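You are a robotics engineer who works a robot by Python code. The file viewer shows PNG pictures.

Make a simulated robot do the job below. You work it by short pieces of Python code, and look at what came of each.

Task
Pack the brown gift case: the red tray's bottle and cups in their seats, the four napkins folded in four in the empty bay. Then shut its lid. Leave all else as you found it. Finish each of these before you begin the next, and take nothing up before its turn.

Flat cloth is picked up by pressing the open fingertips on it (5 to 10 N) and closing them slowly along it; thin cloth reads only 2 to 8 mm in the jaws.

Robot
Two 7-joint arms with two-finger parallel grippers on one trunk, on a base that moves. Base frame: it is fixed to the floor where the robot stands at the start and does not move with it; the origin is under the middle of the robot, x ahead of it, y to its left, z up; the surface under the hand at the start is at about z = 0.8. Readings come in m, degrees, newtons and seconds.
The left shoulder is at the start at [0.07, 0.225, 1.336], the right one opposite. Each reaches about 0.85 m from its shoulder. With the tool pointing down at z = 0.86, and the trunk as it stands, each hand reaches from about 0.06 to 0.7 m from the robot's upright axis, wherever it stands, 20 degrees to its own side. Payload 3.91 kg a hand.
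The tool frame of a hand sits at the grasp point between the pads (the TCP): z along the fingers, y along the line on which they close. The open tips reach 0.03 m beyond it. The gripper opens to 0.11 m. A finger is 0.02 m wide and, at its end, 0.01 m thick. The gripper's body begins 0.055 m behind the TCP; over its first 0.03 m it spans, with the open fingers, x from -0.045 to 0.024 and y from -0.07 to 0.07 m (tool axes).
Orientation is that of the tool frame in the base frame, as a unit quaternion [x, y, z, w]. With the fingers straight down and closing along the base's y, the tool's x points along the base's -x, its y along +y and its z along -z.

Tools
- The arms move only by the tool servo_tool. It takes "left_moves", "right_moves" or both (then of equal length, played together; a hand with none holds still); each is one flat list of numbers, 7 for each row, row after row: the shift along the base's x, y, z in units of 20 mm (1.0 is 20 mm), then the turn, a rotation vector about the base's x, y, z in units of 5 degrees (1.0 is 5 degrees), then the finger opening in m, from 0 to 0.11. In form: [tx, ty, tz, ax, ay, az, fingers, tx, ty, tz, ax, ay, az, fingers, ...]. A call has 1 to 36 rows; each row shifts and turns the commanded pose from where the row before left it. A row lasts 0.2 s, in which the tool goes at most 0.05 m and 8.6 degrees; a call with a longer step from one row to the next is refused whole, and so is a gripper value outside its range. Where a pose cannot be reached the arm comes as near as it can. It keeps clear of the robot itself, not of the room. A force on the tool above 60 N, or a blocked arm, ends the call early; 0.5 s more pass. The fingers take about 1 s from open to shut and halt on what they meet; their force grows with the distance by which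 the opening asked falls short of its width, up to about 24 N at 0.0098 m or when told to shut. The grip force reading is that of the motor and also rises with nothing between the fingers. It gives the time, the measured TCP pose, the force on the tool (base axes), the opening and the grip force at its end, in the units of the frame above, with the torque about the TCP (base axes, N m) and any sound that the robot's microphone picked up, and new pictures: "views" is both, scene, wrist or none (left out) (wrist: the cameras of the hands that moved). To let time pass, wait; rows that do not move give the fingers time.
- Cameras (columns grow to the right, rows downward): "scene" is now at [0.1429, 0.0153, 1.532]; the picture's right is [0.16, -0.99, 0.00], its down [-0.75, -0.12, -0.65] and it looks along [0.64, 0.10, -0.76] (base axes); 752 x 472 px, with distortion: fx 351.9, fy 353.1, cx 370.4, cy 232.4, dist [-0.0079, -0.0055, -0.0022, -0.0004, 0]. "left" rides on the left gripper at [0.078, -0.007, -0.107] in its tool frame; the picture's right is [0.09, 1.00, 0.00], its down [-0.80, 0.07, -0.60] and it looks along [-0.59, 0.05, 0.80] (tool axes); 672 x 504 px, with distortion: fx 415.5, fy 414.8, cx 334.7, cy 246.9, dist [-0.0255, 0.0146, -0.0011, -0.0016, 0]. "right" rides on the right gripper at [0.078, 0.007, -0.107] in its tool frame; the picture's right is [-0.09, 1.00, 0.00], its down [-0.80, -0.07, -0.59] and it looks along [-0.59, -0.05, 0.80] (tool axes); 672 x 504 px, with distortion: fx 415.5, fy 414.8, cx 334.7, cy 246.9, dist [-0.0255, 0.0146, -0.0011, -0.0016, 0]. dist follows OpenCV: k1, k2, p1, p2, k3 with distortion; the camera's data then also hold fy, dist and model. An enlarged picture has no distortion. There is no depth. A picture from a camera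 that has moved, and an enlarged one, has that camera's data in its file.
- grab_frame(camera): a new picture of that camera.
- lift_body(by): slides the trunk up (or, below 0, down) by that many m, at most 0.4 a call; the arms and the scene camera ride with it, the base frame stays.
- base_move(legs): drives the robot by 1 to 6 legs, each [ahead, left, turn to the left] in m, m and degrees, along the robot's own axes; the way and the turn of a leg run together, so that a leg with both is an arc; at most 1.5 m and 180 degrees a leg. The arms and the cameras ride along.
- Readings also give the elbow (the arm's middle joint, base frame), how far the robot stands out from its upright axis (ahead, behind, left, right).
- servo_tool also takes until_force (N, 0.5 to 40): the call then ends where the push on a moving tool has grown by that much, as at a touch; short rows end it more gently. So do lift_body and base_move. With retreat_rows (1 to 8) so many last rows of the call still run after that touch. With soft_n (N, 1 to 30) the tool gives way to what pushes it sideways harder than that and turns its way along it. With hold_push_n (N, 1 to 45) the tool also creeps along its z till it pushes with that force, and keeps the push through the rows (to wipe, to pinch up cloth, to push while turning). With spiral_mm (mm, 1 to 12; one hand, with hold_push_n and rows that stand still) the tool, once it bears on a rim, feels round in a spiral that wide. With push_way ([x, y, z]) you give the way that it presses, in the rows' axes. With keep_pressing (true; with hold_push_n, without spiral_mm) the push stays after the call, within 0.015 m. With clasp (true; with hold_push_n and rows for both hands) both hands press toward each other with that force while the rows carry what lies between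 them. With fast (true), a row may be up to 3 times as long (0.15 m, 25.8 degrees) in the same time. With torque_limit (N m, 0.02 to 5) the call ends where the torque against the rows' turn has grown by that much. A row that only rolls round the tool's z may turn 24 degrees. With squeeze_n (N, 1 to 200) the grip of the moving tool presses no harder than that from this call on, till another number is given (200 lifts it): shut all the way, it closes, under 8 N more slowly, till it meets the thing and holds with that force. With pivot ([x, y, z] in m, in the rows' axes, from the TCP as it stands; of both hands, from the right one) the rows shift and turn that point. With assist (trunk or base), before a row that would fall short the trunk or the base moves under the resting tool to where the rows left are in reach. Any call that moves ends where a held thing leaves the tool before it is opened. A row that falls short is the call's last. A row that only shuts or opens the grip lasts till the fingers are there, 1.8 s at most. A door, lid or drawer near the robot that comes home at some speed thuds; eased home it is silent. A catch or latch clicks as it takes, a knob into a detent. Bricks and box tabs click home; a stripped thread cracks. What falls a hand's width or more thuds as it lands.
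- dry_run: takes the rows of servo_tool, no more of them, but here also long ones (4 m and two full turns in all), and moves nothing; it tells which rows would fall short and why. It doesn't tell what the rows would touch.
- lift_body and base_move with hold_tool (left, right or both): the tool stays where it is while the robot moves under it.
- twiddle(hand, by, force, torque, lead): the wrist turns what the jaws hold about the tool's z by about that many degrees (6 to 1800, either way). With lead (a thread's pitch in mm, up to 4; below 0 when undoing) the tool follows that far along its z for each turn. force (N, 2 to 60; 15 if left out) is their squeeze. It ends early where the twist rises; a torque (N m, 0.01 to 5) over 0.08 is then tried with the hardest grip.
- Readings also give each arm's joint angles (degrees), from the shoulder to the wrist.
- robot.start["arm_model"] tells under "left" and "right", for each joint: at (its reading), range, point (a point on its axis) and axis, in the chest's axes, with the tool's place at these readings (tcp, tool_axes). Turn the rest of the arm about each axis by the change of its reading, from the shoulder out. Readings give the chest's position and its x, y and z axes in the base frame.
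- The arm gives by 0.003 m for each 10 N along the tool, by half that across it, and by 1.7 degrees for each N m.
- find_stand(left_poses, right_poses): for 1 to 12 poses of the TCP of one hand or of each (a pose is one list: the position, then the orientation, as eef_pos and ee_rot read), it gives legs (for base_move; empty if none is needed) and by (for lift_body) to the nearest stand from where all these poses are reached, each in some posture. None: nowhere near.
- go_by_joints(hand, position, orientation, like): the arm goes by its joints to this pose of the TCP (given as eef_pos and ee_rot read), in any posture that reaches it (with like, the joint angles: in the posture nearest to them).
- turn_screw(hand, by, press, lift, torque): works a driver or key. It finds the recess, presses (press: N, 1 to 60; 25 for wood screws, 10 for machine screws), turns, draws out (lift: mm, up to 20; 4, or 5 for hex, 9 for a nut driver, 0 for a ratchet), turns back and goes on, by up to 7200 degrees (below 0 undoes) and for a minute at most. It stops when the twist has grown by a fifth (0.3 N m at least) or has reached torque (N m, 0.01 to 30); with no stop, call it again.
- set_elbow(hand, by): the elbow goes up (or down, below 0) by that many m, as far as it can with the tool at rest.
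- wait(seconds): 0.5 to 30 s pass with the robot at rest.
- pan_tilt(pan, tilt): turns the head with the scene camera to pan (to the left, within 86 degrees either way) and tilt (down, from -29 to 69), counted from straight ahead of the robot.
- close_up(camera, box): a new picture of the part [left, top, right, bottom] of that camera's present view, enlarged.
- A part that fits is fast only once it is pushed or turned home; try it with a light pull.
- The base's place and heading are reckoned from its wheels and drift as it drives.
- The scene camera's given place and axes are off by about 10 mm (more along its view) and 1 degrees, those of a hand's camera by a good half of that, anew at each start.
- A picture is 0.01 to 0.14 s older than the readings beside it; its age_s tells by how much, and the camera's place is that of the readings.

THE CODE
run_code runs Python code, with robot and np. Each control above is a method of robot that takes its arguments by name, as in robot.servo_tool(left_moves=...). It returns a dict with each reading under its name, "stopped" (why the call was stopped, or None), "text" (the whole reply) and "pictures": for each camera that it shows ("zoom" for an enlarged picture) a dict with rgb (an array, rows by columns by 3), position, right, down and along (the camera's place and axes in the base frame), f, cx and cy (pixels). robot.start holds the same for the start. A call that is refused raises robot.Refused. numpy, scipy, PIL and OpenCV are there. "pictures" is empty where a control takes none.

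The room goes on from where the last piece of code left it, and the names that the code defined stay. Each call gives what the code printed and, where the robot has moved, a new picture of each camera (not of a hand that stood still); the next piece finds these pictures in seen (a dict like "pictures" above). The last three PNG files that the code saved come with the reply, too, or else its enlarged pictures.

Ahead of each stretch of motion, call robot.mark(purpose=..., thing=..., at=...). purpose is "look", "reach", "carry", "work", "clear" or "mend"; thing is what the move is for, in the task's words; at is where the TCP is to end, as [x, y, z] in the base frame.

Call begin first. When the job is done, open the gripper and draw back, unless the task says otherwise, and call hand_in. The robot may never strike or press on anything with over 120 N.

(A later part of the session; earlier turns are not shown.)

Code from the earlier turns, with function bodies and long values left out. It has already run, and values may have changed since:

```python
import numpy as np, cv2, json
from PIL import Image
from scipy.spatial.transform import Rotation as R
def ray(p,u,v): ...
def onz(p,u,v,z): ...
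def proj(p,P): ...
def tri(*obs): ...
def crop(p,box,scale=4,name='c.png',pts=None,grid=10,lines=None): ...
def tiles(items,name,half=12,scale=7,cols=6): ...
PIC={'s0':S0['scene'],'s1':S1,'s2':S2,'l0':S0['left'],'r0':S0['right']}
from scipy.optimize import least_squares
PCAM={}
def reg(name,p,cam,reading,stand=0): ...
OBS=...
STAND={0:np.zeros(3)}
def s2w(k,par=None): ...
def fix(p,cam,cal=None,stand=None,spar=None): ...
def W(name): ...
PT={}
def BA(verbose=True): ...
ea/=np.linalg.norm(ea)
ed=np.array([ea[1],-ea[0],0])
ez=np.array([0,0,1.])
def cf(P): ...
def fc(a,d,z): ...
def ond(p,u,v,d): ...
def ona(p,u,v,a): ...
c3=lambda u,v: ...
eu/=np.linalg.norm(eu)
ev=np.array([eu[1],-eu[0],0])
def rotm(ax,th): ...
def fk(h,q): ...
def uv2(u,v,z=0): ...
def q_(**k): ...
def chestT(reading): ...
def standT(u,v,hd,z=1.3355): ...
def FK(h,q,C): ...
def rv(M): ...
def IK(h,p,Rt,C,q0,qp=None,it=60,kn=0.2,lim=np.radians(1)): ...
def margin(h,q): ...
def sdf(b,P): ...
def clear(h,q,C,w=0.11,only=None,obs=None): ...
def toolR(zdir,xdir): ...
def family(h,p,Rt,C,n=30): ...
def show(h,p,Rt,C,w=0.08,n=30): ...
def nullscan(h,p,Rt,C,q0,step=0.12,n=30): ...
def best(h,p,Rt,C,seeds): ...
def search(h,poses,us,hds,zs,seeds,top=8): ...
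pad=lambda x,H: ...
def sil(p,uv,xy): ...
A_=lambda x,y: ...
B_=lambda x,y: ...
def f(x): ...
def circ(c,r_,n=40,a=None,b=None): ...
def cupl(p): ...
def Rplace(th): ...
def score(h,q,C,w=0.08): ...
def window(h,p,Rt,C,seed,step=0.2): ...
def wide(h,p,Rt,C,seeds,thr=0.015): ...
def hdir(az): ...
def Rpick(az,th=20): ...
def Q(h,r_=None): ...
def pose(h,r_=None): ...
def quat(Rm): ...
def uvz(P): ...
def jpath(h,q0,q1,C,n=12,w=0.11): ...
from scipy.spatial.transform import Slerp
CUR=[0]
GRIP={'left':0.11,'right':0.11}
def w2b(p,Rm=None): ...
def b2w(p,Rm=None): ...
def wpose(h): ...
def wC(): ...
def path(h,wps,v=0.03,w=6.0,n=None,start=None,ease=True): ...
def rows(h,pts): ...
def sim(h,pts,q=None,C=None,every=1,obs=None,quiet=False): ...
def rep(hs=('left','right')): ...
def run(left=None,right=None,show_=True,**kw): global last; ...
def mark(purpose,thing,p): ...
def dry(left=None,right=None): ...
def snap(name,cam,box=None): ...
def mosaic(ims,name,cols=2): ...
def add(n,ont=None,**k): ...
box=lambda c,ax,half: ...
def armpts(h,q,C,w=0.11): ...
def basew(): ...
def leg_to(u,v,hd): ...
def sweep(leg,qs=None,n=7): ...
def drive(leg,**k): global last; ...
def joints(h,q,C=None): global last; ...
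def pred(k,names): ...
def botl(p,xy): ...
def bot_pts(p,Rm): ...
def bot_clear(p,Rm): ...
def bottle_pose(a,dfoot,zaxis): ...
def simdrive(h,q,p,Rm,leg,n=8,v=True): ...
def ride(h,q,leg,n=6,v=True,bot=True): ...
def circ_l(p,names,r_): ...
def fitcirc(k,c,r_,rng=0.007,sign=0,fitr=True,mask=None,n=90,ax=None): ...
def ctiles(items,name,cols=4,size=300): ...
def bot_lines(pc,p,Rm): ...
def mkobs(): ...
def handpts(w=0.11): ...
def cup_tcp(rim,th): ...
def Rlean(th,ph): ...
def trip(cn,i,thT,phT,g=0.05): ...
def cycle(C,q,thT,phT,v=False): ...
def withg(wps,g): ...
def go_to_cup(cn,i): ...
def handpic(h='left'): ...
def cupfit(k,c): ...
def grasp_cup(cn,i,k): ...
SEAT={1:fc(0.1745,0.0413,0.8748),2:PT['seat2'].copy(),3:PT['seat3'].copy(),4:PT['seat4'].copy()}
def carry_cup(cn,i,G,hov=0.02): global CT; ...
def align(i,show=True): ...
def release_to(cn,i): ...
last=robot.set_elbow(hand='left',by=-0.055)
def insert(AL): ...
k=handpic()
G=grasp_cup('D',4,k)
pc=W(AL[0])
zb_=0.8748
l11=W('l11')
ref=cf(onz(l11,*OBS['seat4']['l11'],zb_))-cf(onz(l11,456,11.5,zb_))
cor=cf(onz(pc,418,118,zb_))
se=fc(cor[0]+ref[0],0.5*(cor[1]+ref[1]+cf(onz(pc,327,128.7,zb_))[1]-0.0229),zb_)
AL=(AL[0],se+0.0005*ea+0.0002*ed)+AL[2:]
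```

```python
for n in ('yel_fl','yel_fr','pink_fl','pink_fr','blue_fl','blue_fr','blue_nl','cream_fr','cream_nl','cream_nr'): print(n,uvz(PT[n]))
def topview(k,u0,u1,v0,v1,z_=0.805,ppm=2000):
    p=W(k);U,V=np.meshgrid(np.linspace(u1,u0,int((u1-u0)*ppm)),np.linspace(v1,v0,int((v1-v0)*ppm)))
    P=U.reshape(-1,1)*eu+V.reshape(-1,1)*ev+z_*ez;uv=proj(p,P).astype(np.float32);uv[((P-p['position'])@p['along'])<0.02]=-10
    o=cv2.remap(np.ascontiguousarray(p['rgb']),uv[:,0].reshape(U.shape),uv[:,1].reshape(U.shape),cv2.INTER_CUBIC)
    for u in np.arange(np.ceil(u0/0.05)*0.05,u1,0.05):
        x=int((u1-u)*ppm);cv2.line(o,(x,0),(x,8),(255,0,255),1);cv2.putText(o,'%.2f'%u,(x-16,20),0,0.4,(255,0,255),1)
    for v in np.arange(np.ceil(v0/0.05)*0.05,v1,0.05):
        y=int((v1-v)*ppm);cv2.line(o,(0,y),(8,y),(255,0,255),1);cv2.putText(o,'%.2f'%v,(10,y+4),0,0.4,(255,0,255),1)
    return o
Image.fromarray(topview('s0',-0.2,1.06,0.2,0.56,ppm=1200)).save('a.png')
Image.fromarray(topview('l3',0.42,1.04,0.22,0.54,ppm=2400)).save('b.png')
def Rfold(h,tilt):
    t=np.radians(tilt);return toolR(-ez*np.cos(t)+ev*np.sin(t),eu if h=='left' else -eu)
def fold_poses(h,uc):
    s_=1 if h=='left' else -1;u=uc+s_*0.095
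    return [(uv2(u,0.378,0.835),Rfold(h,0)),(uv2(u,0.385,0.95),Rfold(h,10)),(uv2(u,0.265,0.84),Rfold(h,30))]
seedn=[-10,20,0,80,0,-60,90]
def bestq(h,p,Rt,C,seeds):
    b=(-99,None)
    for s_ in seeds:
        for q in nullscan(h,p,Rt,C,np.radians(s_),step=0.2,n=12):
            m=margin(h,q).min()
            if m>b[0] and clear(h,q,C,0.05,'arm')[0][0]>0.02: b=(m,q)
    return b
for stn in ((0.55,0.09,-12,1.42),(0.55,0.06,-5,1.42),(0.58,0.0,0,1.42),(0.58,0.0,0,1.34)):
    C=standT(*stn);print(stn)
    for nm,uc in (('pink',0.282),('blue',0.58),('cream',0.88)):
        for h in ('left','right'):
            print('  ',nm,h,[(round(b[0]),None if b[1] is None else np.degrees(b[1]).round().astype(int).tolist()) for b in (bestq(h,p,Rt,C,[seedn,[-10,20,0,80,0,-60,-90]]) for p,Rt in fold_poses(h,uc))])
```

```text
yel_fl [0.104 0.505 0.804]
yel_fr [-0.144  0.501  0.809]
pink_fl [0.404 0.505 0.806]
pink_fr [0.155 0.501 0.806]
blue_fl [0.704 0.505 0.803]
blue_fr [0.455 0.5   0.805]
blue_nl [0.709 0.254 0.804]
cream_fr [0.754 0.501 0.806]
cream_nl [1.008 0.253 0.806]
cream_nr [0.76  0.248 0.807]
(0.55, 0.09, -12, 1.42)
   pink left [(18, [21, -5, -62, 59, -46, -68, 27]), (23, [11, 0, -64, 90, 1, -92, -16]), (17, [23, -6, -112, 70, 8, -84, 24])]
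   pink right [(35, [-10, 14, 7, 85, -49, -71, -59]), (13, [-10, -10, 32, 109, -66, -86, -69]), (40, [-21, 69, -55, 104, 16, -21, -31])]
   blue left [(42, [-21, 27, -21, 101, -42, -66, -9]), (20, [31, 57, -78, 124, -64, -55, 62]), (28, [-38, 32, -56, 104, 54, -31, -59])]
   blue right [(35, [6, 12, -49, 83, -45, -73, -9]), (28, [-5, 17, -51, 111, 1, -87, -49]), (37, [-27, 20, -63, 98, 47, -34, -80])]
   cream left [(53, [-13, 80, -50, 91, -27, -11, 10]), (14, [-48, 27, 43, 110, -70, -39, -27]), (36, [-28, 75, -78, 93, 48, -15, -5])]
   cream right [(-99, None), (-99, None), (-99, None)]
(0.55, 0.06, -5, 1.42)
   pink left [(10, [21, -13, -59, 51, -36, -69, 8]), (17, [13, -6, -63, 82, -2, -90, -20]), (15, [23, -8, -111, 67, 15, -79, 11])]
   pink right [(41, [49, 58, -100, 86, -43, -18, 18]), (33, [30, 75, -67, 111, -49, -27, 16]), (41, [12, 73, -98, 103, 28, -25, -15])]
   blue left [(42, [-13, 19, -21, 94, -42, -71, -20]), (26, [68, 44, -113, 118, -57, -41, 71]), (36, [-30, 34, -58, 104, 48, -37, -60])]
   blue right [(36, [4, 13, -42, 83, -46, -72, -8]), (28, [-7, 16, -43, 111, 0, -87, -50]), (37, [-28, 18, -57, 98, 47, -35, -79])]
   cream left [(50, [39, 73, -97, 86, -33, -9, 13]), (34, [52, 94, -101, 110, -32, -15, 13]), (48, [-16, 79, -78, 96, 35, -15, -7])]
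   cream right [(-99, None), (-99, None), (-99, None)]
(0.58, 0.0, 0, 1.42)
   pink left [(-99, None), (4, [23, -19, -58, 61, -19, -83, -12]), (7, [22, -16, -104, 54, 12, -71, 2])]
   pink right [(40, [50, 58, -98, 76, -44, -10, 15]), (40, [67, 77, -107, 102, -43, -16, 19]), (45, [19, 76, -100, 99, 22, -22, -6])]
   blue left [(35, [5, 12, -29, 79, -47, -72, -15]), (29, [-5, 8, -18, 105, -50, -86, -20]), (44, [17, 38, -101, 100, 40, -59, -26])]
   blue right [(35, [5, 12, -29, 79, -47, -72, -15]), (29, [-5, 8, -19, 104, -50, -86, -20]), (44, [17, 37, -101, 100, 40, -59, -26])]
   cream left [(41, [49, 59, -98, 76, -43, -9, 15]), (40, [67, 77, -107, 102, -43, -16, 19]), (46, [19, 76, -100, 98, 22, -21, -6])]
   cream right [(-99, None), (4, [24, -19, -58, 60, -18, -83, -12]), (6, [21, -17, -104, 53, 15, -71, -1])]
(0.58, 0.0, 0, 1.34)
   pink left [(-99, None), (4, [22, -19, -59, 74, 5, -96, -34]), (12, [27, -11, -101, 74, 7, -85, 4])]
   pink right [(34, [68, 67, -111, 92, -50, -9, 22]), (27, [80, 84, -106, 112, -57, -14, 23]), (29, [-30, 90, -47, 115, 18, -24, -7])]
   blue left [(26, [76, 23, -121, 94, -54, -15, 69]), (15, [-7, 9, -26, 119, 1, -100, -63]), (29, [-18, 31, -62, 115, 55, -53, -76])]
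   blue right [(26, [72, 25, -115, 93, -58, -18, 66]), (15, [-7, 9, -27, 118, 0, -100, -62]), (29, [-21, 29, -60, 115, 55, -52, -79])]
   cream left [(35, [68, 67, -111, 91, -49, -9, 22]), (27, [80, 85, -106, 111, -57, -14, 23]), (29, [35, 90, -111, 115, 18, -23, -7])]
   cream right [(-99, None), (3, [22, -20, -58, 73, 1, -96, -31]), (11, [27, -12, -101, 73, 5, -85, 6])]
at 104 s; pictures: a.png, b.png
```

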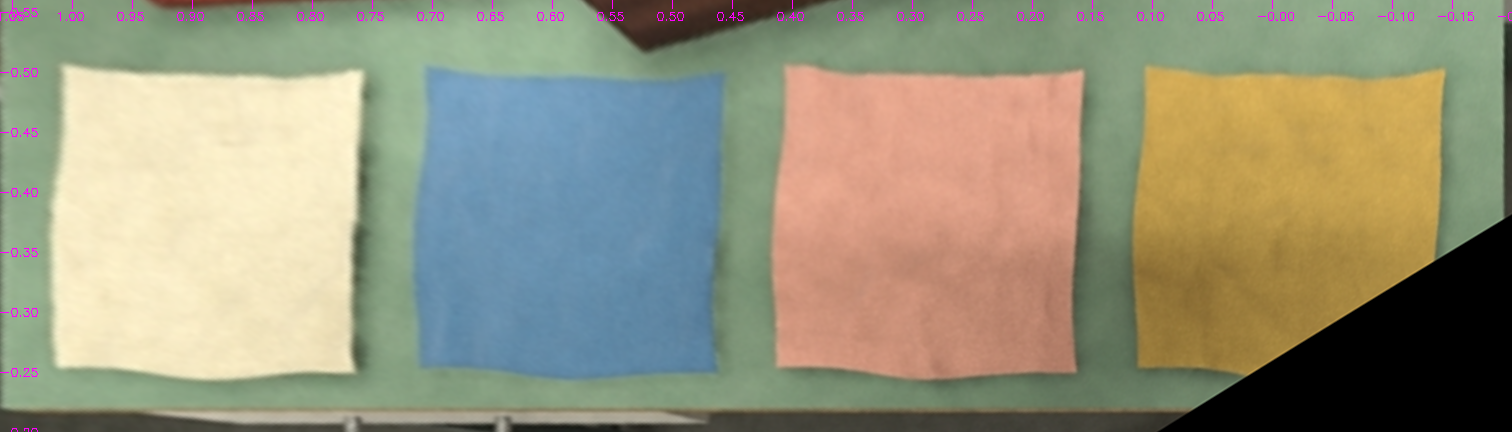

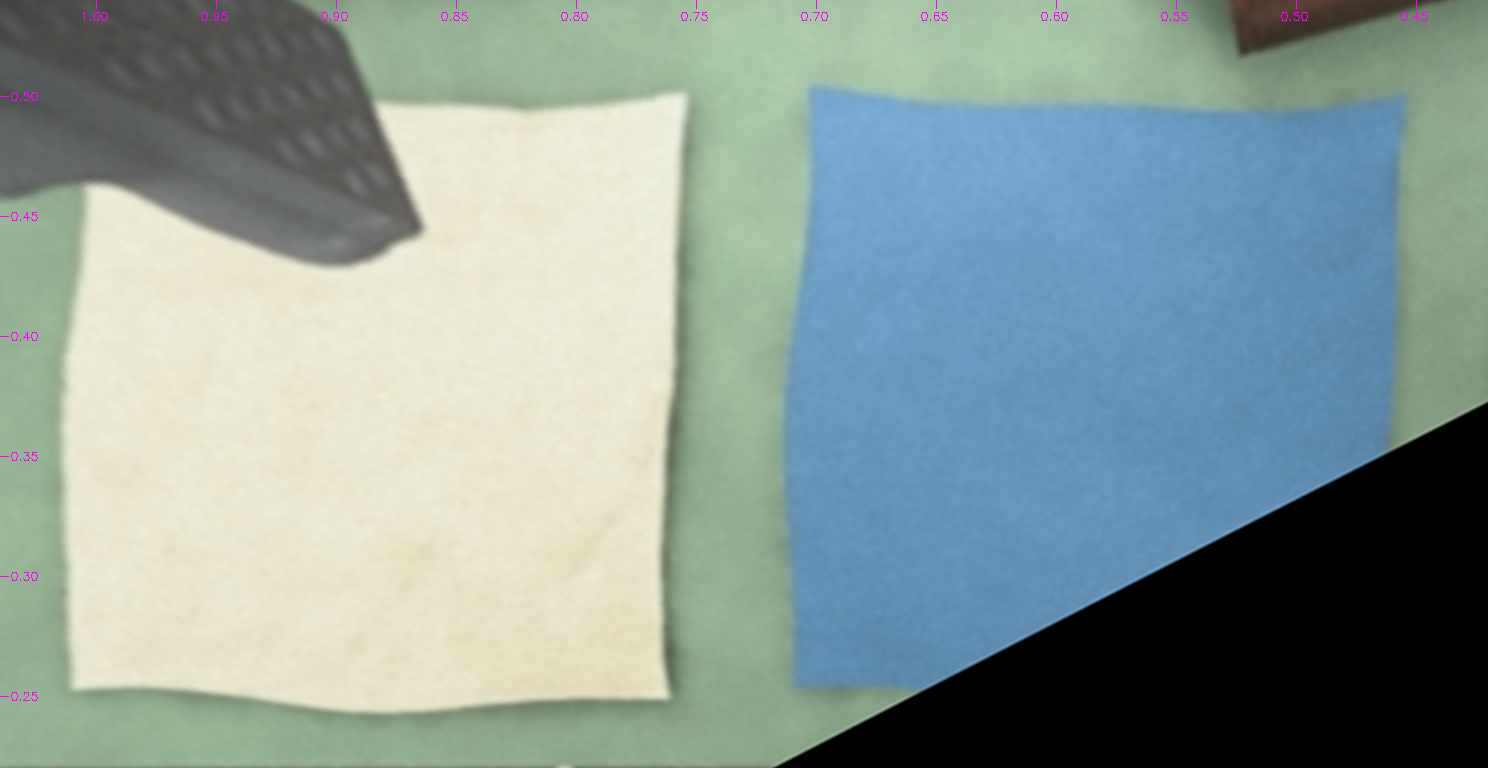

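```python
p,Rm=wpose('left');pUp=p+0.052*ez-0.012*ed
mark('clear','cup',pUp)
pts=[(p,Rm,0.054)]+path('left',[(p+0.028*ez,Rm,0.054),(pUp,Rm,0.054)],v=0.015,start=(p,Rm,0.054))
q,w=sim('left',pts,quiet=True);print(w)
run(left=pts,squeeze_n=200)
k=handpic();Image.fromarray(W(k)['rgb']).save('a.png')
F_st=(0.575,0.02,-2);leg=leg_to(*F_st);C_,w=ride('left',Q('left'),leg,bot=False);sweep(leg,n=5)
```

```text
(0.019, 'wf', 'hand')
t 105.9 stopped None chest z 1.4215
left uvz [0.361 0.757 0.973] case [0.1759 0.1889 0.973 ] F [-0.4, 0.0, -0.4] T [0.03, -0.02, -0.11] w 0.0546 gf 0.1 
   q [56.0, 4.7, -59.2, 42.8, -60.5, -58.0, -42.9] elb [0.609 0.527 1.262] [(0.059, 'shelf', 'fore'), (0.109, 'lid', 'fore')]
  >> left joints allow a turn about the tool's z of: [190.0, -260.0]
   err mm [-0.3  0.4  0.5] deg [ 0.  -0.1 -0.1]
  ride [0.178 0.186 0.976] [0.607 0.526 1.263] [(0.054, 'wf', 'hand'), (0.059, 'shelf', 'fore')] 
  ride [0.237 0.188 0.976] [0.649 0.497 1.263] [(0.05, 'wf', 'hand'), (0.066, 'shelf', 'fore')] 
  ride [0.296 0.187 0.976] [0.689 0.465 1.263] [(0.049, 'wf', 'hand'), (0.059, 'wl', 'hand')] 
  ride [0.355 0.182 0.976] [0.726 0.43  1.263] [(0.035, 'wl', 'hand'), (0.051, 'wf', 'hand')] 
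  ride [0.413 0.172 0.976] [0.761 0.393 1.263] [(0.04, 'wl', 'hand'), (0.055, 'wf', 'hand')] 
  ride [0.471 0.159 0.976] [0.794 0.354 1.263] [(0.046, 'wl', 'hand'), (0.071, 'wf', 'hand')] 
[0.51 0.14] -21 [('l', (0.054, 'wf', 'hand')), ('r', (0.122, 'lid', 'hand'))]
[0.53  0.112] -16 [('l', (0.05, 'wf', 'hand')), ('r', (0.107, 'lid', 'hand'))]
[0.547 0.083] -12 [('l', (0.047, 'wl', 'hand')), ('r', (0.097, 'lid', 'hand'))]
[0.563 0.052] -7 [('l', (0.041, 'wl', 'hand')), ('r', (0.09, 'lid', 'hand'))]
[0.575 0.02 ] -2 [('l', (0.054, 'wl', 'hand')), ('r', (0.086, 'lid', 'hand'))]
at 106 s; pictures: scene, left, a.png
```

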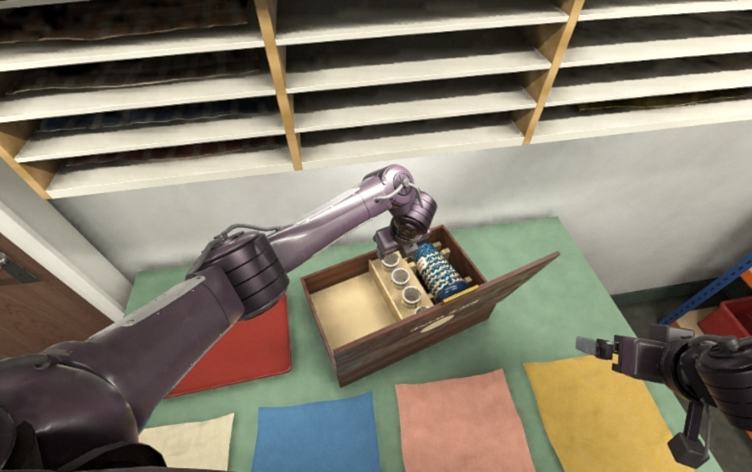

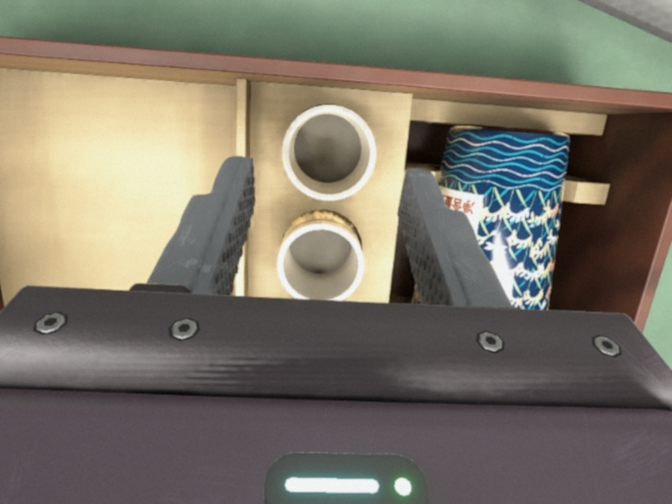

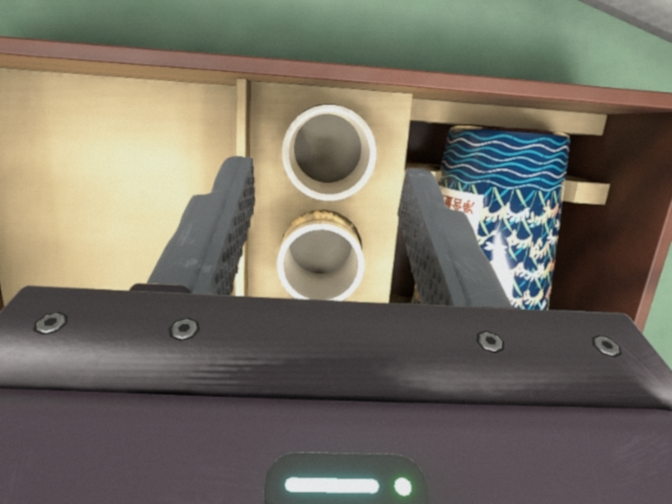

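```python
mark('reach','blue napkin',fc(0.471,0.159,0.976))
drive(leg_to(*F_st))
last=robot.pan_tilt(pan=0,tilt=62);rep()
s_=snap('s30','scene')
cands=[(n,'s30',*proj(s_,PT[n])[0]) for n in ['case_nl','case_nr','case_flt','case_frt','cream_fr','cream_nl','cream_nr','blue_fl','blue_fr','blue_nl','pink_fl','pink_fr']]
tiles([(n+' '+k,PIC[k],round(u),round(v)) for n,k,u,v in cands],'b.png',half=10,scale=8,cols=6);print([(n,round(u),round(v)) for n,k,u,v in cands])
```

```text
stand 4 [0.575 0.023] -2.2 None
t 109.0 stopped None chest z 1.4215
left uvz [0.633 0.651 0.973] case [0.4662 0.1606 0.9729] F [-1.0, -0.2, 0.2] T [0.01, -0.15, -0.08] w 0.0546 gf 0.1 
   q [56.0, 4.7, -59.2, 42.8, -60.5, -58.0, -42.9] elb [0.794 0.354 1.262] [(0.093, 'shelf', 'wrist'), (0.106, 'lid', 'wrist')]
right uvz [0.259 0.406 1.116] case [ 0.1732 -0.1768  1.1161] F [-0.1, -0.3, -0.8] T [-0.21, 0.1, -0.02] w 0.1099 gf 0.1 
   q [115.3, 91.0, -133.8, 136.9, -51.8, -33.2, 123.8] elb [0.047 0.083 1.413] [(0.155, 'tab', 'flange'), (0.168, 'lid', 'flange')]
[('case_nl', 390, 249), ('case_nr', 531, 206), ('case_flt', 361, 149), ('case_frt', 501, 112), ('cream_fr', 299, 258), ('cream_nl', 175, 368), ('cream_nr', 289, 366), ('blue_fl', 319, 256), ('blue_fr', 419, 254), ('blue_nl', 313, 362), ('pink_fl', 439, 251), ('pink_fr', 538, 248)]
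at 109 s; pictures: scene, right, left, b.png
```

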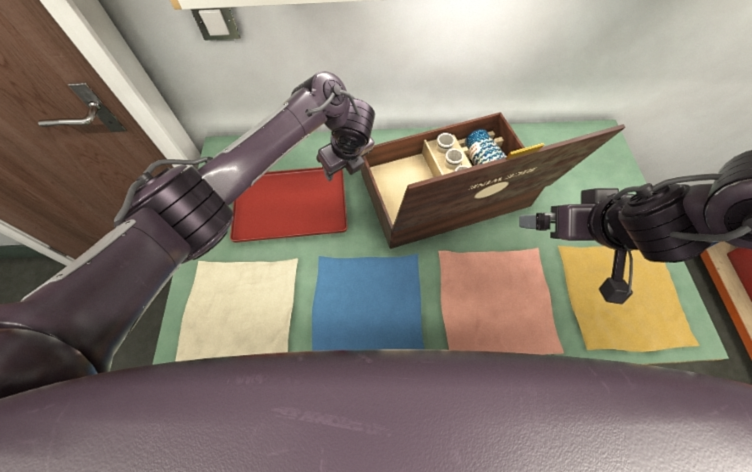

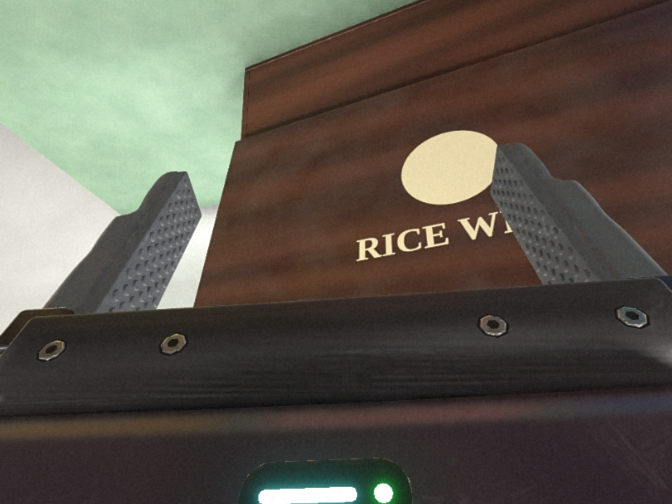

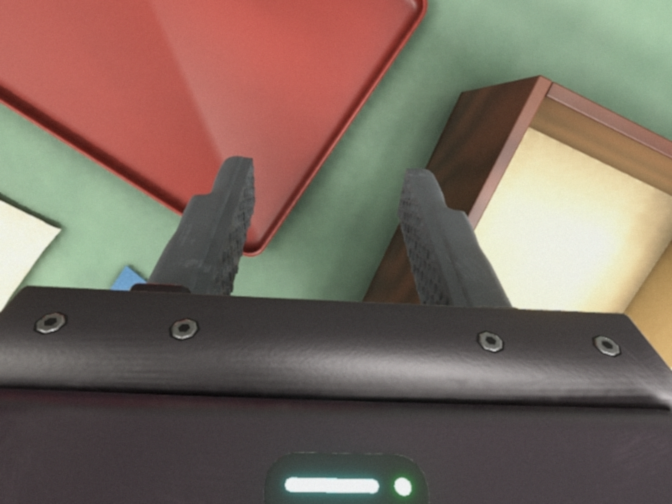

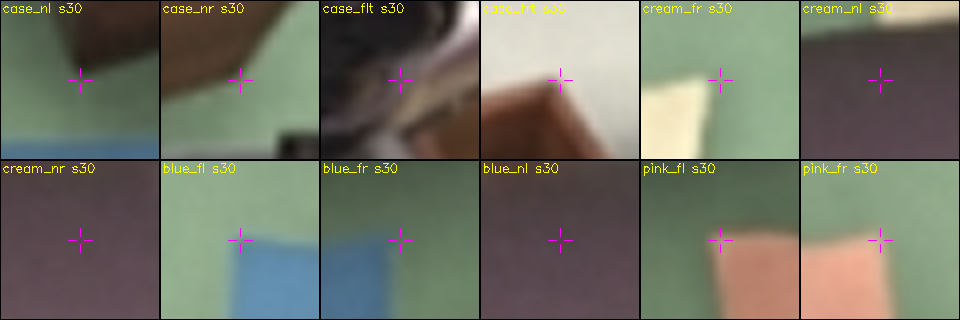

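```python
def fitstand(obs):
    k0=CUR[0];x0=STAND[k0].copy()
    def f(x):
        o=[]
        for n,k,u,v in obs:
            c=fix(PIC[k],PCAM[k],stand=k0,spar=x);o+=list((proj(c,PT[n])[0]-(u,v))*np.linalg.norm(PT[n]-c['position'])/c['f']*1000)
        return np.r_[o,(x-x0)/[0.02,0.02,0.02]]
    so=least_squares(f,x0,x_scale=0.01,loss='soft_l1');STAND[k0]=so.x;print('stand shift',((so.x-x0)*[1000,1000,57.3]).round(2),'res',so.fun[:-3].round(1))
k=handpic()
fitstand([('case_nl','s30',389.5,248.3),('case_nr','s30',530.5,205.3),('case_frt','s30',500.5,111.7),('cream_fr','s30',298,257.3),('blue_fl','s30',318.2,255.4),('blue_fr','s30',417.7,253),('pink_fl','s30',437.7,250.2),('pink_fr','s30',538,246.7),('case_flt',k,541,75),('cream_fr',k,62,229),('blue_fl',k,127,265)])
ZT=0.803
uc,vc=0.586,0.373
hl,hr=uv2(uc+0.098,vc,0.875),uv2(uc-0.098,vc,0.875)
pl,Rl=wpose('left');pr,Rr=wpose('right')
L=path('left',[(uv2(0.70,0.53,0.96),Slerp([0,1],R.from_matrix([Rl,Rfold('left',0)]))(0.4).as_matrix(),0.05),(hl,Rfold('left',0),0.05)],n=20)
Rp=path('right',[(uv2(0.40,0.35,0.97),Slerp([0,1],R.from_matrix([Rr,Rfold('right',0)]))(0.65).as_matrix(),0.07),(hr,Rfold('right',0),0.05)],n=20)
ql,w=sim('left',L,every=4);qr,w=sim('right',Rp,every=4);print(dry(L,Rp))
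for h,q in (('left',ql),('right',qr)):
    fp=fold_poses(h,uc);pts=path(h,[(p,Rm,0.01) for p,Rm in fp],start=(hl if h=='left' else hr,Rfold(h,0),0.05));sim(h,pts,q=q,every=4)
```

```text
stand shift [-1.99 -0.24 -0.08] res [ 0.6 -0.3  0.1  0.7 -1.7 -0.7 -0.1  0.7  0.5  0.8  0.3 -0.3  0.8 -0.5
 -1.1  1.   0.2  1.3 -0.5 -0.7  0.7 -1.5]
0 [0.636 0.643 0.973] [ 55   5 -59  43 -61 -58 -42] e0.000 elb [0.794 0.351 1.261] (0.095, 'shelf', 'wrist') (0.053, 'wl', 'hand')
4 [0.679 0.586 0.969] [ 45  15 -49  61 -76 -64 -22] e0.000 elb [0.846 0.318 1.226] (0.106, 'shelf', 'wrist') (0.104, 'wl', 'hand')
8 [0.7   0.528 0.96 ] [ 48  25 -63  74 -83 -50   7] e0.000 elb [0.893 0.315 1.24 ] (0.115, 'shelf', 'wrist') (0.124, 'table', 'hand')
12 [0.703 0.469 0.938] [ 43  30 -65  83 -83 -46  25] e0.000 elb [0.919 0.292 1.231] (0.127, 'lid', 'wrist') (0.102, 'table', 'hand')
16 [0.695 0.407 0.9  ] [ 34  33 -64  89 -76 -47  35] e0.000 elb [0.935 0.255 1.209] (0.143, 'lid', 'wrist') (0.065, 'table', 'hand')
19 [0.684 0.373 0.875] [ 28  34 -65  90 -70 -47  38] e0.000 elb [0.939 0.234 1.198] (0.154, 'lid', 'wrist') (0.041, 'table', 'hand')
0 [0.263 0.401 1.112] [ 115   88 -135  136  -51  -33  123] e0.000 elb [0.043 0.094 1.417] (0.151, 'tab', 'flange') (0.092, 'lid', 'hand')
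4 [0.309 0.383 1.069] [ 108   75 -139  134  -43  -32  112] e0.000 elb [0.053 0.157 1.434] (0.139, 'tab', 'flange') (0.108, 'lid', 'hand')
8 [0.357 0.365 1.02 ] [ 100   58 -139  129  -38  -31  104] e0.000 elb [0.09  0.24  1.435] (0.131, 'lid', 'flange') (0.113, 'lid', 'hand')
12 [0.403 0.349 0.967] [  91   40 -138  120  -37  -28   96] e0.000 elb [0.152 0.31  1.411] (0.122, 'lid', 'wrist') (0.112, 'lid', 'hand')
16 [0.456 0.359 0.909] [  84   21 -136  103  -40  -18   86] e0.000 elb [0.239 0.357 1.374] (0.063, 'lid', 'wrist') (0.073, 'table', 'hand')
19 [0.488 0.373 0.875] [  79   10 -136   90  -42  -11   78] e0.000 elb [0.294 0.367 1.35 ] (0.029, 'lid', 'wrist') (0.041, 'table', 'hand')
every row is in reach
0 [0.683 0.375 0.859] [ 28  33 -66  87 -66 -47  35] e0.000 elb [0.935 0.233 1.195] (0.153, 'lid', 'wrist') (0.025, 'table', 'hand')
4 [0.681 0.384 0.92 ] [ 29  36 -62 100 -73 -52  44] e0.000 elb [0.952 0.232 1.206] (0.154, 'lid', 'wrist') (0.085, 'table', 'hand')
8 [0.681 0.356 0.933] [ 25  46 -72 114 -48 -64  34] e0.000 elb [0.991 0.207 1.224] (0.192, 'lid', 'flange') (0.097, 'table', 'hand')
12 [0.681 0.265 0.84 ] [  44   32 -136  103   31  -68   12] e0.000 elb [0.935 0.274 1.225] (0.118, 'table', 'flange') (0.004, 'table', 'hand')
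0 [0.489 0.375 0.859] [  77    9 -137   87  -41  -11   77] e0.000 elb [0.3   0.365 1.339] (0.031, 'lid', 'wrist') (0.025, 'table', 'hand')
4 [0.491 0.384 0.92 ] [  85   12 -135  100  -45  -18   82] e0.000 elb [0.284 0.371 1.382] (0.045, 'lid', 'wrist') (0.052, 'lid', 'hand')
8 [0.491 0.356 0.933] [  85   10 -137  110  -46  -39   92] e0.000 elb [0.291 0.372 1.379] (0.099, 'lid', 'wrist') (0.095, 'lid', 'hand')
12 [0.491 0.265 0.84 ] [  62    4 -146  100  -35  -66   89] e0.000 elb [0.324 0.334 1.264] (0.118, 'table', 'flange') (0.004, 'table', 'hand')
at 109 s; pictures: scene
```

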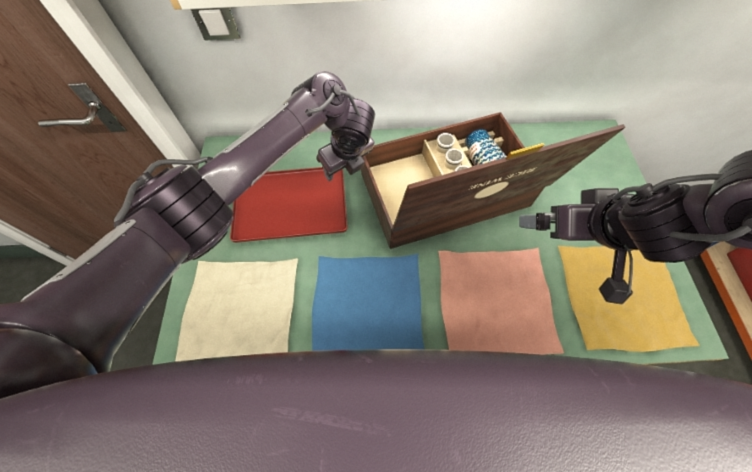

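```python
qR,e=IK('right',hr,Rfold('right',0),wC(),np.radians([20,28,-55,90,-66,-55,25]));print(np.degrees(qR).round(),e)
jpath('right',Q('right'),qR,wC(),n=9,w=0.11)
pts=path('right',[(p,Rm,0.01) for p,Rm in fold_poses('right',uc)],start=(hr,Rfold('right',0),0.05));sim('right',pts,q=qR,every=4)
```

```text
[ 23.  21. -54.  83. -74. -58.  30.] 1.04617942478716e-08
0.0 [0.257 0.399 1.118] elb [0.043 0.081 1.412] [(0.092, 'lid', 'hand')]
0.12 [0.232 0.424 1.104] elb [0.046 0.125 1.423] [(0.086, 'tab', 'hand')]
0.25 [0.234 0.451 1.088] elb [0.057 0.17  1.416] [(0.059, 'tab', 'hand')]
0.38 [0.258 0.474 1.064] elb [0.075 0.211 1.392] [(0.025, 'lid', 'hand')]
0.5 [0.298 0.487 1.034] elb [0.099 0.24  1.353] [(-0.001, 'lid', 'hand')]
0.62 [0.346 0.485 0.997] elb [0.13  0.255 1.305] [(-0.012, 'lid', 'hand')]
0.75 [0.396 0.466 0.957] elb [0.165 0.252 1.252] [(-0.004, 'lid', 'hand')]
0.88 [0.444 0.429 0.915] elb [0.205 0.232 1.203] [(0.014, 'lid', 'wrist')]
1.0 [0.488 0.373 0.875] elb [0.247 0.196 1.161] [(0.033, 'lid', 'wrist')]
0 [0.489 0.375 0.859] [ 23  21 -56  81 -69 -57  26] e0.000 elb [0.248 0.196 1.161] (0.039, 'lid', 'wrist') (0.025, 'table', 'hand')
4 [0.491 0.384 0.92 ] [ 21  22 -51  93 -80 -64  37] e0.000 elb [0.241 0.19  1.161] (0.031, 'lid', 'wrist') (0.052, 'lid', 'hand')
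8 [0.491 0.356 0.933] [ 35  35 -80 108 -58 -64  44] e0.000 elb [0.182 0.222 1.212] (0.098, 'lid', 'wrist') (0.095, 'lid', 'hand')
12 [0.491 0.265 0.84 ] [  50   23 -136  101    6  -70   33] e0.000 elb [0.231 0.281 1.229] (0.118, 'table', 'flange') (0.004, 'table', 'hand')
at 109 s; pictures: none, as the robot has not moved
```

```python
hl,hr=uv2(uc+0.098,vc-0.005,0.865),uv2(uc-0.098,vc-0.005,0.865)
pl,Rl=wpose('left');pr,Rr=wpose('right')
L=path('left',[(uv2(0.70,0.53,0.955),Slerp([0,1],R.from_matrix([Rl,Rfold('left',0)]))(0.4).as_matrix(),0.05),(hl,Rfold('left',0),0.05)],n=18)
Rp=path('right',[(uv2(0.40,0.34,0.965),Slerp([0,1],R.from_matrix([Rr,Rfold('right',0)]))(0.65).as_matrix(),0.07),(hr,Rfold('right',0),0.05)],n=18)
print(sim('left',L,quiet=True)[1],sim('right',Rp,quiet=True)[1],dry(L,Rp))
mark('reach','blue napkin',hl-0.03*ez)
run(L,Rp)
```

```text
(0.031, 'table', 'hand') (0.031, 'table', 'hand') every row is in reach
t 113.6 stopped None chest z 1.4213
left uvz [0.685 0.368 0.865] case [ 0.5939 -0.0981  0.8648] F [-1.0, -0.7, 1.0] T [-0.03, -0.07, 0.01] w 0.0514 gf 0.0 
   q [33.5, 34.9, -74.3, 90.9, -65.6, -43.6, 41.8] elb [0.947 0.25  1.21 ] [(0.159, 'lid', 'wrist'), (0.161, 'table', 'flange')]
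right uvz [0.489 0.368 0.865] case [ 0.4047 -0.1504  0.8648] F [0.3, -0.3, 0.4] T [-0.21, 0.01, 0.14] w 0.0511 gf 0.0 
   q [70.7, 16.6, -125.6, 89.0, -48.0, -17.8, 69.1] elb [0.266 0.347 1.314] [(0.033, 'lid', 'wrist'), (0.093, 'tab', 'fore')]
  >> left joints allow a turn about the tool's z of: [250.0, -300.0]
  >> right joints allow a turn about the tool's z of: [290.0, -250.0]
   err mm [ 0.2  1.6 -0.2] deg [0.  0.2 0. ]
   err mm [ 0.8  0.9 -0.2] deg [ 0.4 -0.   0. ]
at 114 s; pictures: scene, right, left
```

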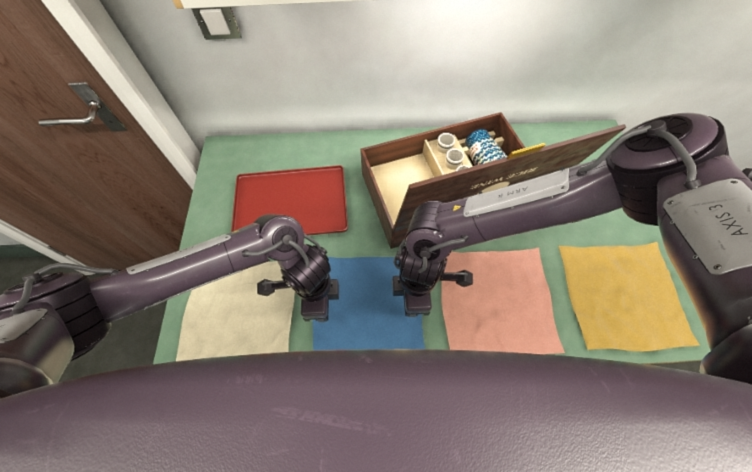

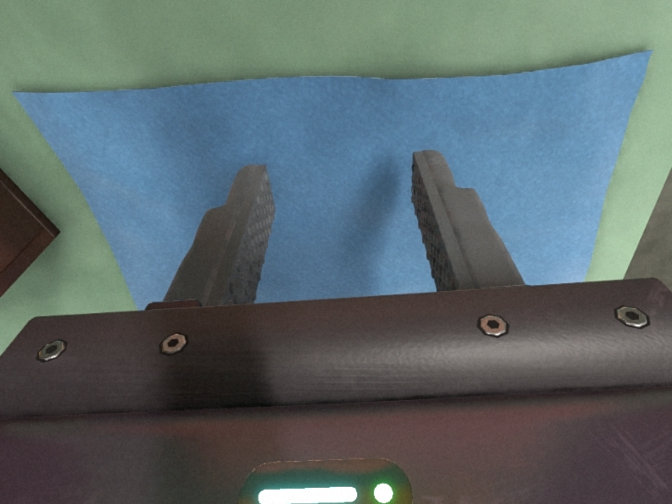

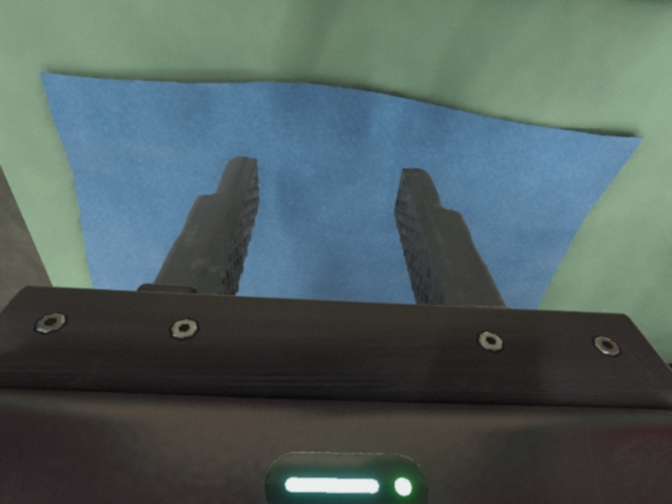

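```python
kl,kr=handpic('left'),handpic('right');cl,cr=W(kl),W(kr)
E={}
for nm,c,uvs in (('L',cl,[(41,71),(641,138),(335,86)]),('R',cr,[(652,50),(13,92),(335,76)])):
    E[nm]=[uvz(onz(c,*uv,0.8055)) for uv in uvs];print(nm,E[nm])
Image.fromarray(np.vstack([topview(kl,0.44,0.74,0.22,0.54,ppm=1500),topview(kr,0.44,0.74,0.22,0.54,ppm=1500)])).save('a.png')
```

```text
L [array([0.711, 0.254, 0.806]), array([0.704, 0.502, 0.806]), array([0.715, 0.368, 0.806])]
R [array([0.462, 0.249, 0.806]), array([0.454, 0.496, 0.806]), array([0.46 , 0.368, 0.806])]
at 114 s; pictures: a.png
```

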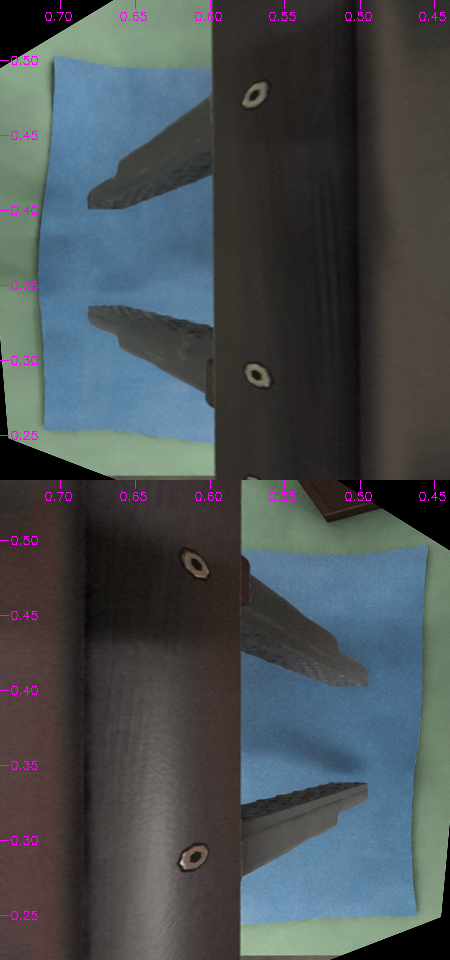

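```python
def Rpin(h,yaw=0,tilt=0):
    return rotm([0,0,1],np.radians(yaw))@Rfold(h,tilt)
yaw=-1.3
PL,PR=uv2(0.687,0.376,0.838),uv2(0.485,0.3715,0.838)
mark('reach','blue napkin',PL)
run(path('left',[(PL,Rpin('left',yaw),0.05)],n=3),path('right',[(PR,Rpin('right',yaw),0.05)],n=3))
def pinch(hands,w0,force=7,step=0.006,**kw):
    global last
    gs=[w0]*5+list(np.arange(w0-step,0.011,-step))+[0.005,0.0,0.0]
    rws=[x for g in gs for x in [0,0,0,0,0,0,float(g)]]
    last=robot.servo_tool(**{h+'_moves':rws for h in hands},hold_push_n=force,**kw)
    for h in hands: GRIP[h]=0.0
    rep(hands)
mark('work','blue napkin',PL-0.004*ez)
pinch(['left','right'],0.05)
```

```text
t 114.8 stopped None chest z 1.4217
left uvz [0.686 0.376 0.838] case [ 0.5919 -0.0898  0.838 ] F [-0.6, 0.0, 0.1] T [-0.01, 0.0, 0.05] w 0.0514 gf 0.1 
   q [33.3, 33.0, -76.3, 84.8, -59.4, -42.3, 35.0] elb [0.937 0.251 1.205] [(0.134, 'table', 'flange'), (0.157, 'lid', 'wrist')]
right uvz [0.484 0.371 0.838] case [ 0.3989 -0.1491  0.8376] F [0.2, 0.4, 1.3] T [-0.14, 0.07, 0.06] w 0.0511 gf 0.0 
   q [65.8, 16.1, -124.2, 82.9, -46.9, -18.6, 65.8] elb [0.269 0.338 1.292] [(0.038, 'lid', 'wrist'), (0.092, 'tab', 'fore')]
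  >> left joints allow a turn about the tool's z of: [250.0, -280.0]
  >> right joints allow a turn about the tool's z of: [280.0, -250.0]
   err mm [-0.4 -1.1  0. ] deg [ 0.1 -0.1  0.2]
   err mm [-0.7 -0.9 -0.4] deg [-0.1  0.2  0.1]
t 124.1 stopped None chest z 1.4218
left uvz [0.686 0.376 0.832] case [ 0.5919 -0.0902  0.8319] F [-2.2, 1.8, 9.1] T [0.16, 0.09, -0.04] w 0.0066 gf 3.7 
   q [33.0, 32.4, -76.5, 83.3, -58.3, -42.0, 33.7] elb [0.935 0.25  1.203] [(0.128, 'table', 'flange'), (0.157, 'lid', 'wrist')]
right uvz [0.484 0.373 0.831] case [ 0.3988 -0.1477  0.8311] F [3.8, -1.5, 4.5] T [-0.04, 0.09, -0.01] w 0.0018 gf 24.1 
   q [64.8, 15.5, -124.1, 81.2, -46.4, -18.8, 65.0] elb [0.272 0.337 1.287] [(0.04, 'lid', 'wrist'), (0.093, 'tab', 'fore')]
  >> left_mean force: [-1.38, 0.97, 6.57]
  >> right_mean force: [2.18, -0.86, 6.1]
  >> left joints allow a turn about the tool's z of: [250.0, -280.0]
  >> right joints allow a turn about the tool's z of: [280.0, -250.0]
at 124 s; pictures: scene, right, left
```

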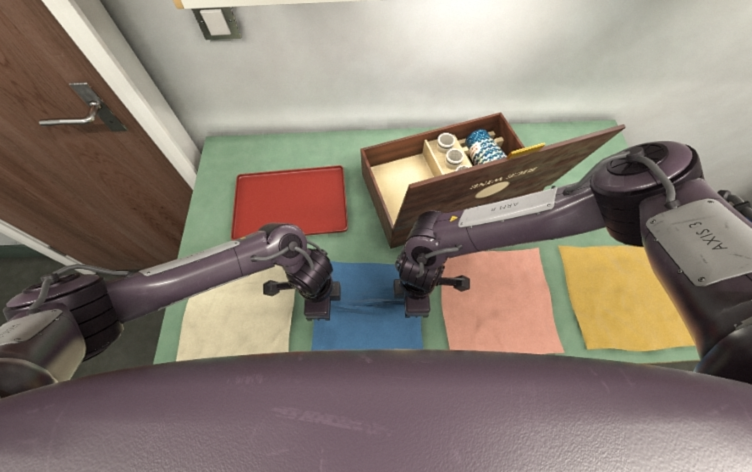

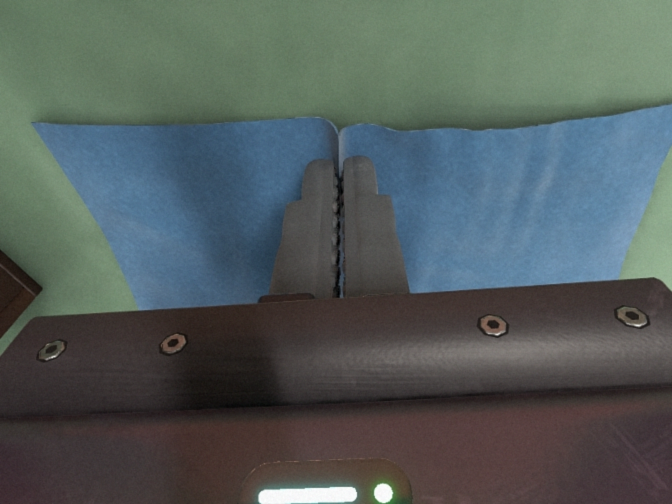

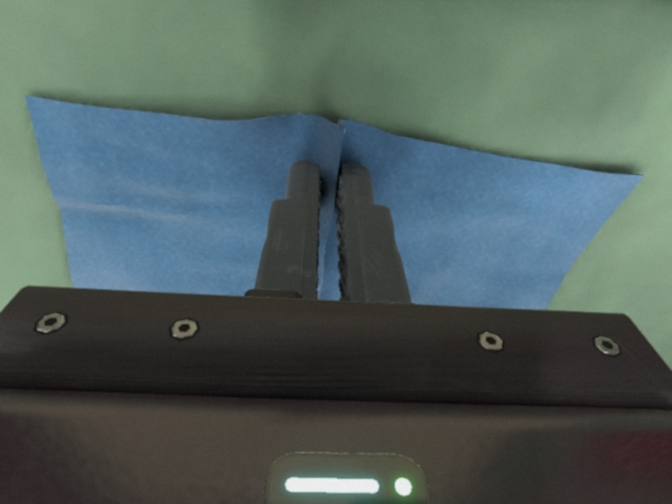

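```python
last=robot.wait(seconds=0.5);rep()
a=snap('zl31','left',[235,80,435,230]);b=snap('zr31','right',[235,80,435,230]);c=snap('zs31','scene',[290,240,450,360]);mosaic([a,b,c],'a.png')
```

```text
t 124.6 stopped None chest z 1.4218
left uvz [0.686 0.376 0.832] case [ 0.5919 -0.0902  0.8319] F [-2.0, 1.5, 7.7] T [0.13, 0.12, -0.03] w 0.0066 gf 3.4 
   q [33.0, 32.4, -76.5, 83.3, -58.3, -42.0, 33.7] elb [0.935 0.25  1.203] [(0.128, 'table', 'flange'), (0.157, 'lid', 'wrist')]
right uvz [0.484 0.373 0.831] case [ 0.3988 -0.1477  0.8311] F [3.5, -1.7, 6.5] T [-0.05, 0.11, -0.02] w 0.0018 gf 24.4 
   q [64.8, 15.5, -124.1, 81.2, -46.4, -18.8, 65.0] elb [0.272 0.337 1.287] [(0.04, 'lid', 'wrist'), (0.093, 'tab', 'fore')]
  >> left_mean force: [-2.1, 1.58, 8.11]
  >> right_mean force: [3.65, -1.64, 5.89]
cell 752 506
at 125 s; pictures: scene, a.png
```

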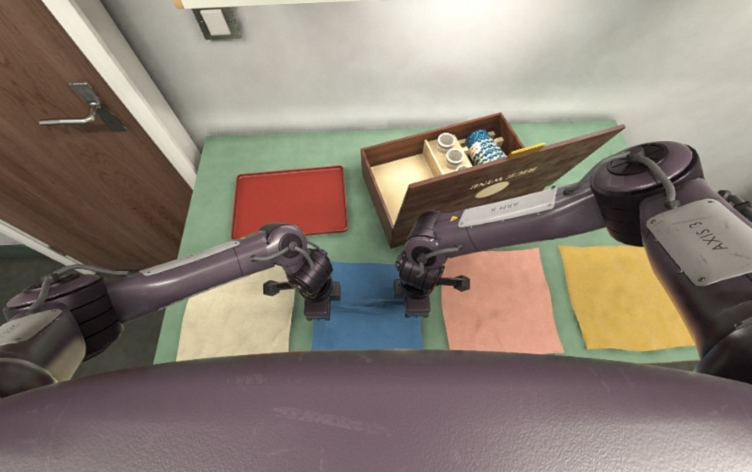

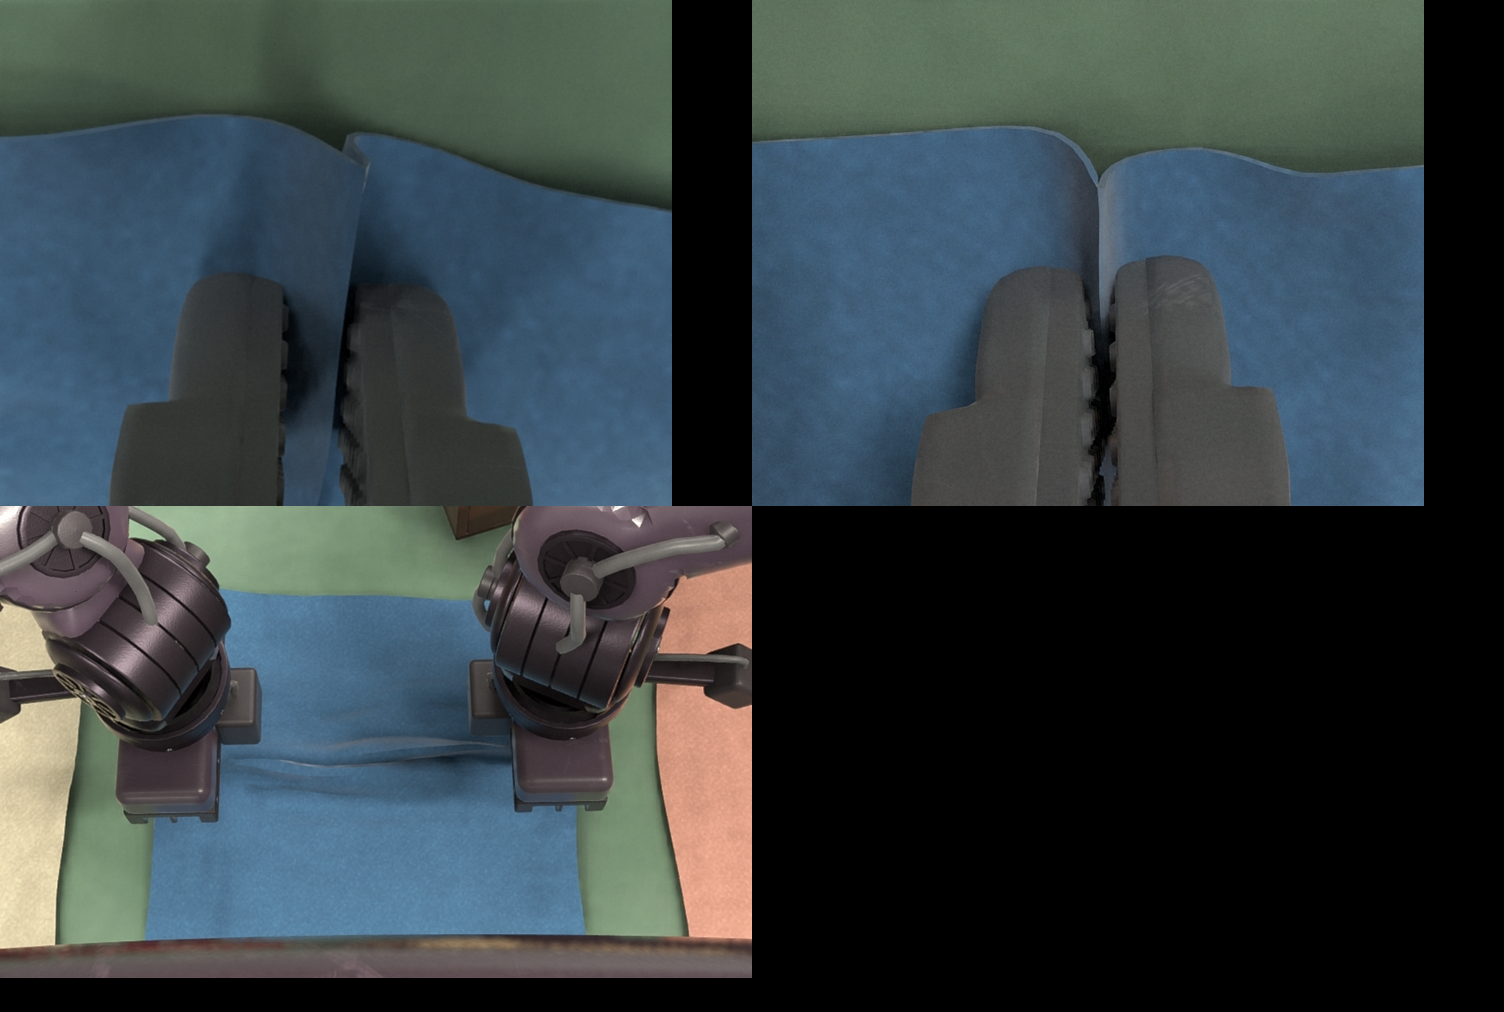

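```python
last=robot.servo_tool(left_moves=[0,0,0,0,0,0,0.0],squeeze_n=200);rep(['left'])
kl,kr=handpic('left'),handpic('right');cl,cr=W(kl),W(kr)
print([uvz(onz(cl,*uv,0.8045)) for uv in [(27,96),(642,175)]],[uvz(onz(cr,*uv,0.8045)) for uv in [(33,123),(671,104)]])
```

```text
t 124.9 stopped None chest z 1.4218
left uvz [0.686 0.376 0.832] case [ 0.5919 -0.0902  0.8319] F [-2.0, 1.5, 7.7] T [0.14, 0.11, -0.03] w 0.0066 gf 3.6 
   q [33.0, 32.4, -76.5, 83.3, -58.3, -42.0, 33.7] elb [0.935 0.25  1.203] [(0.128, 'table', 'flange'), (0.157, 'lid', 'wrist')]
  >> left_mean force: [-2.12, 1.6, 8.18]
  >> right_mean force: [3.68, -1.62, 5.86]
  >> left joints allow a turn about the tool's z of: [250.0, -280.0]
[array([0.715, 0.276, 0.804]), array([0.698, 0.492, 0.804])] [array([0.45 , 0.474, 0.804]), array([0.467, 0.264, 0.804])]
at 125 s; pictures: scene
```

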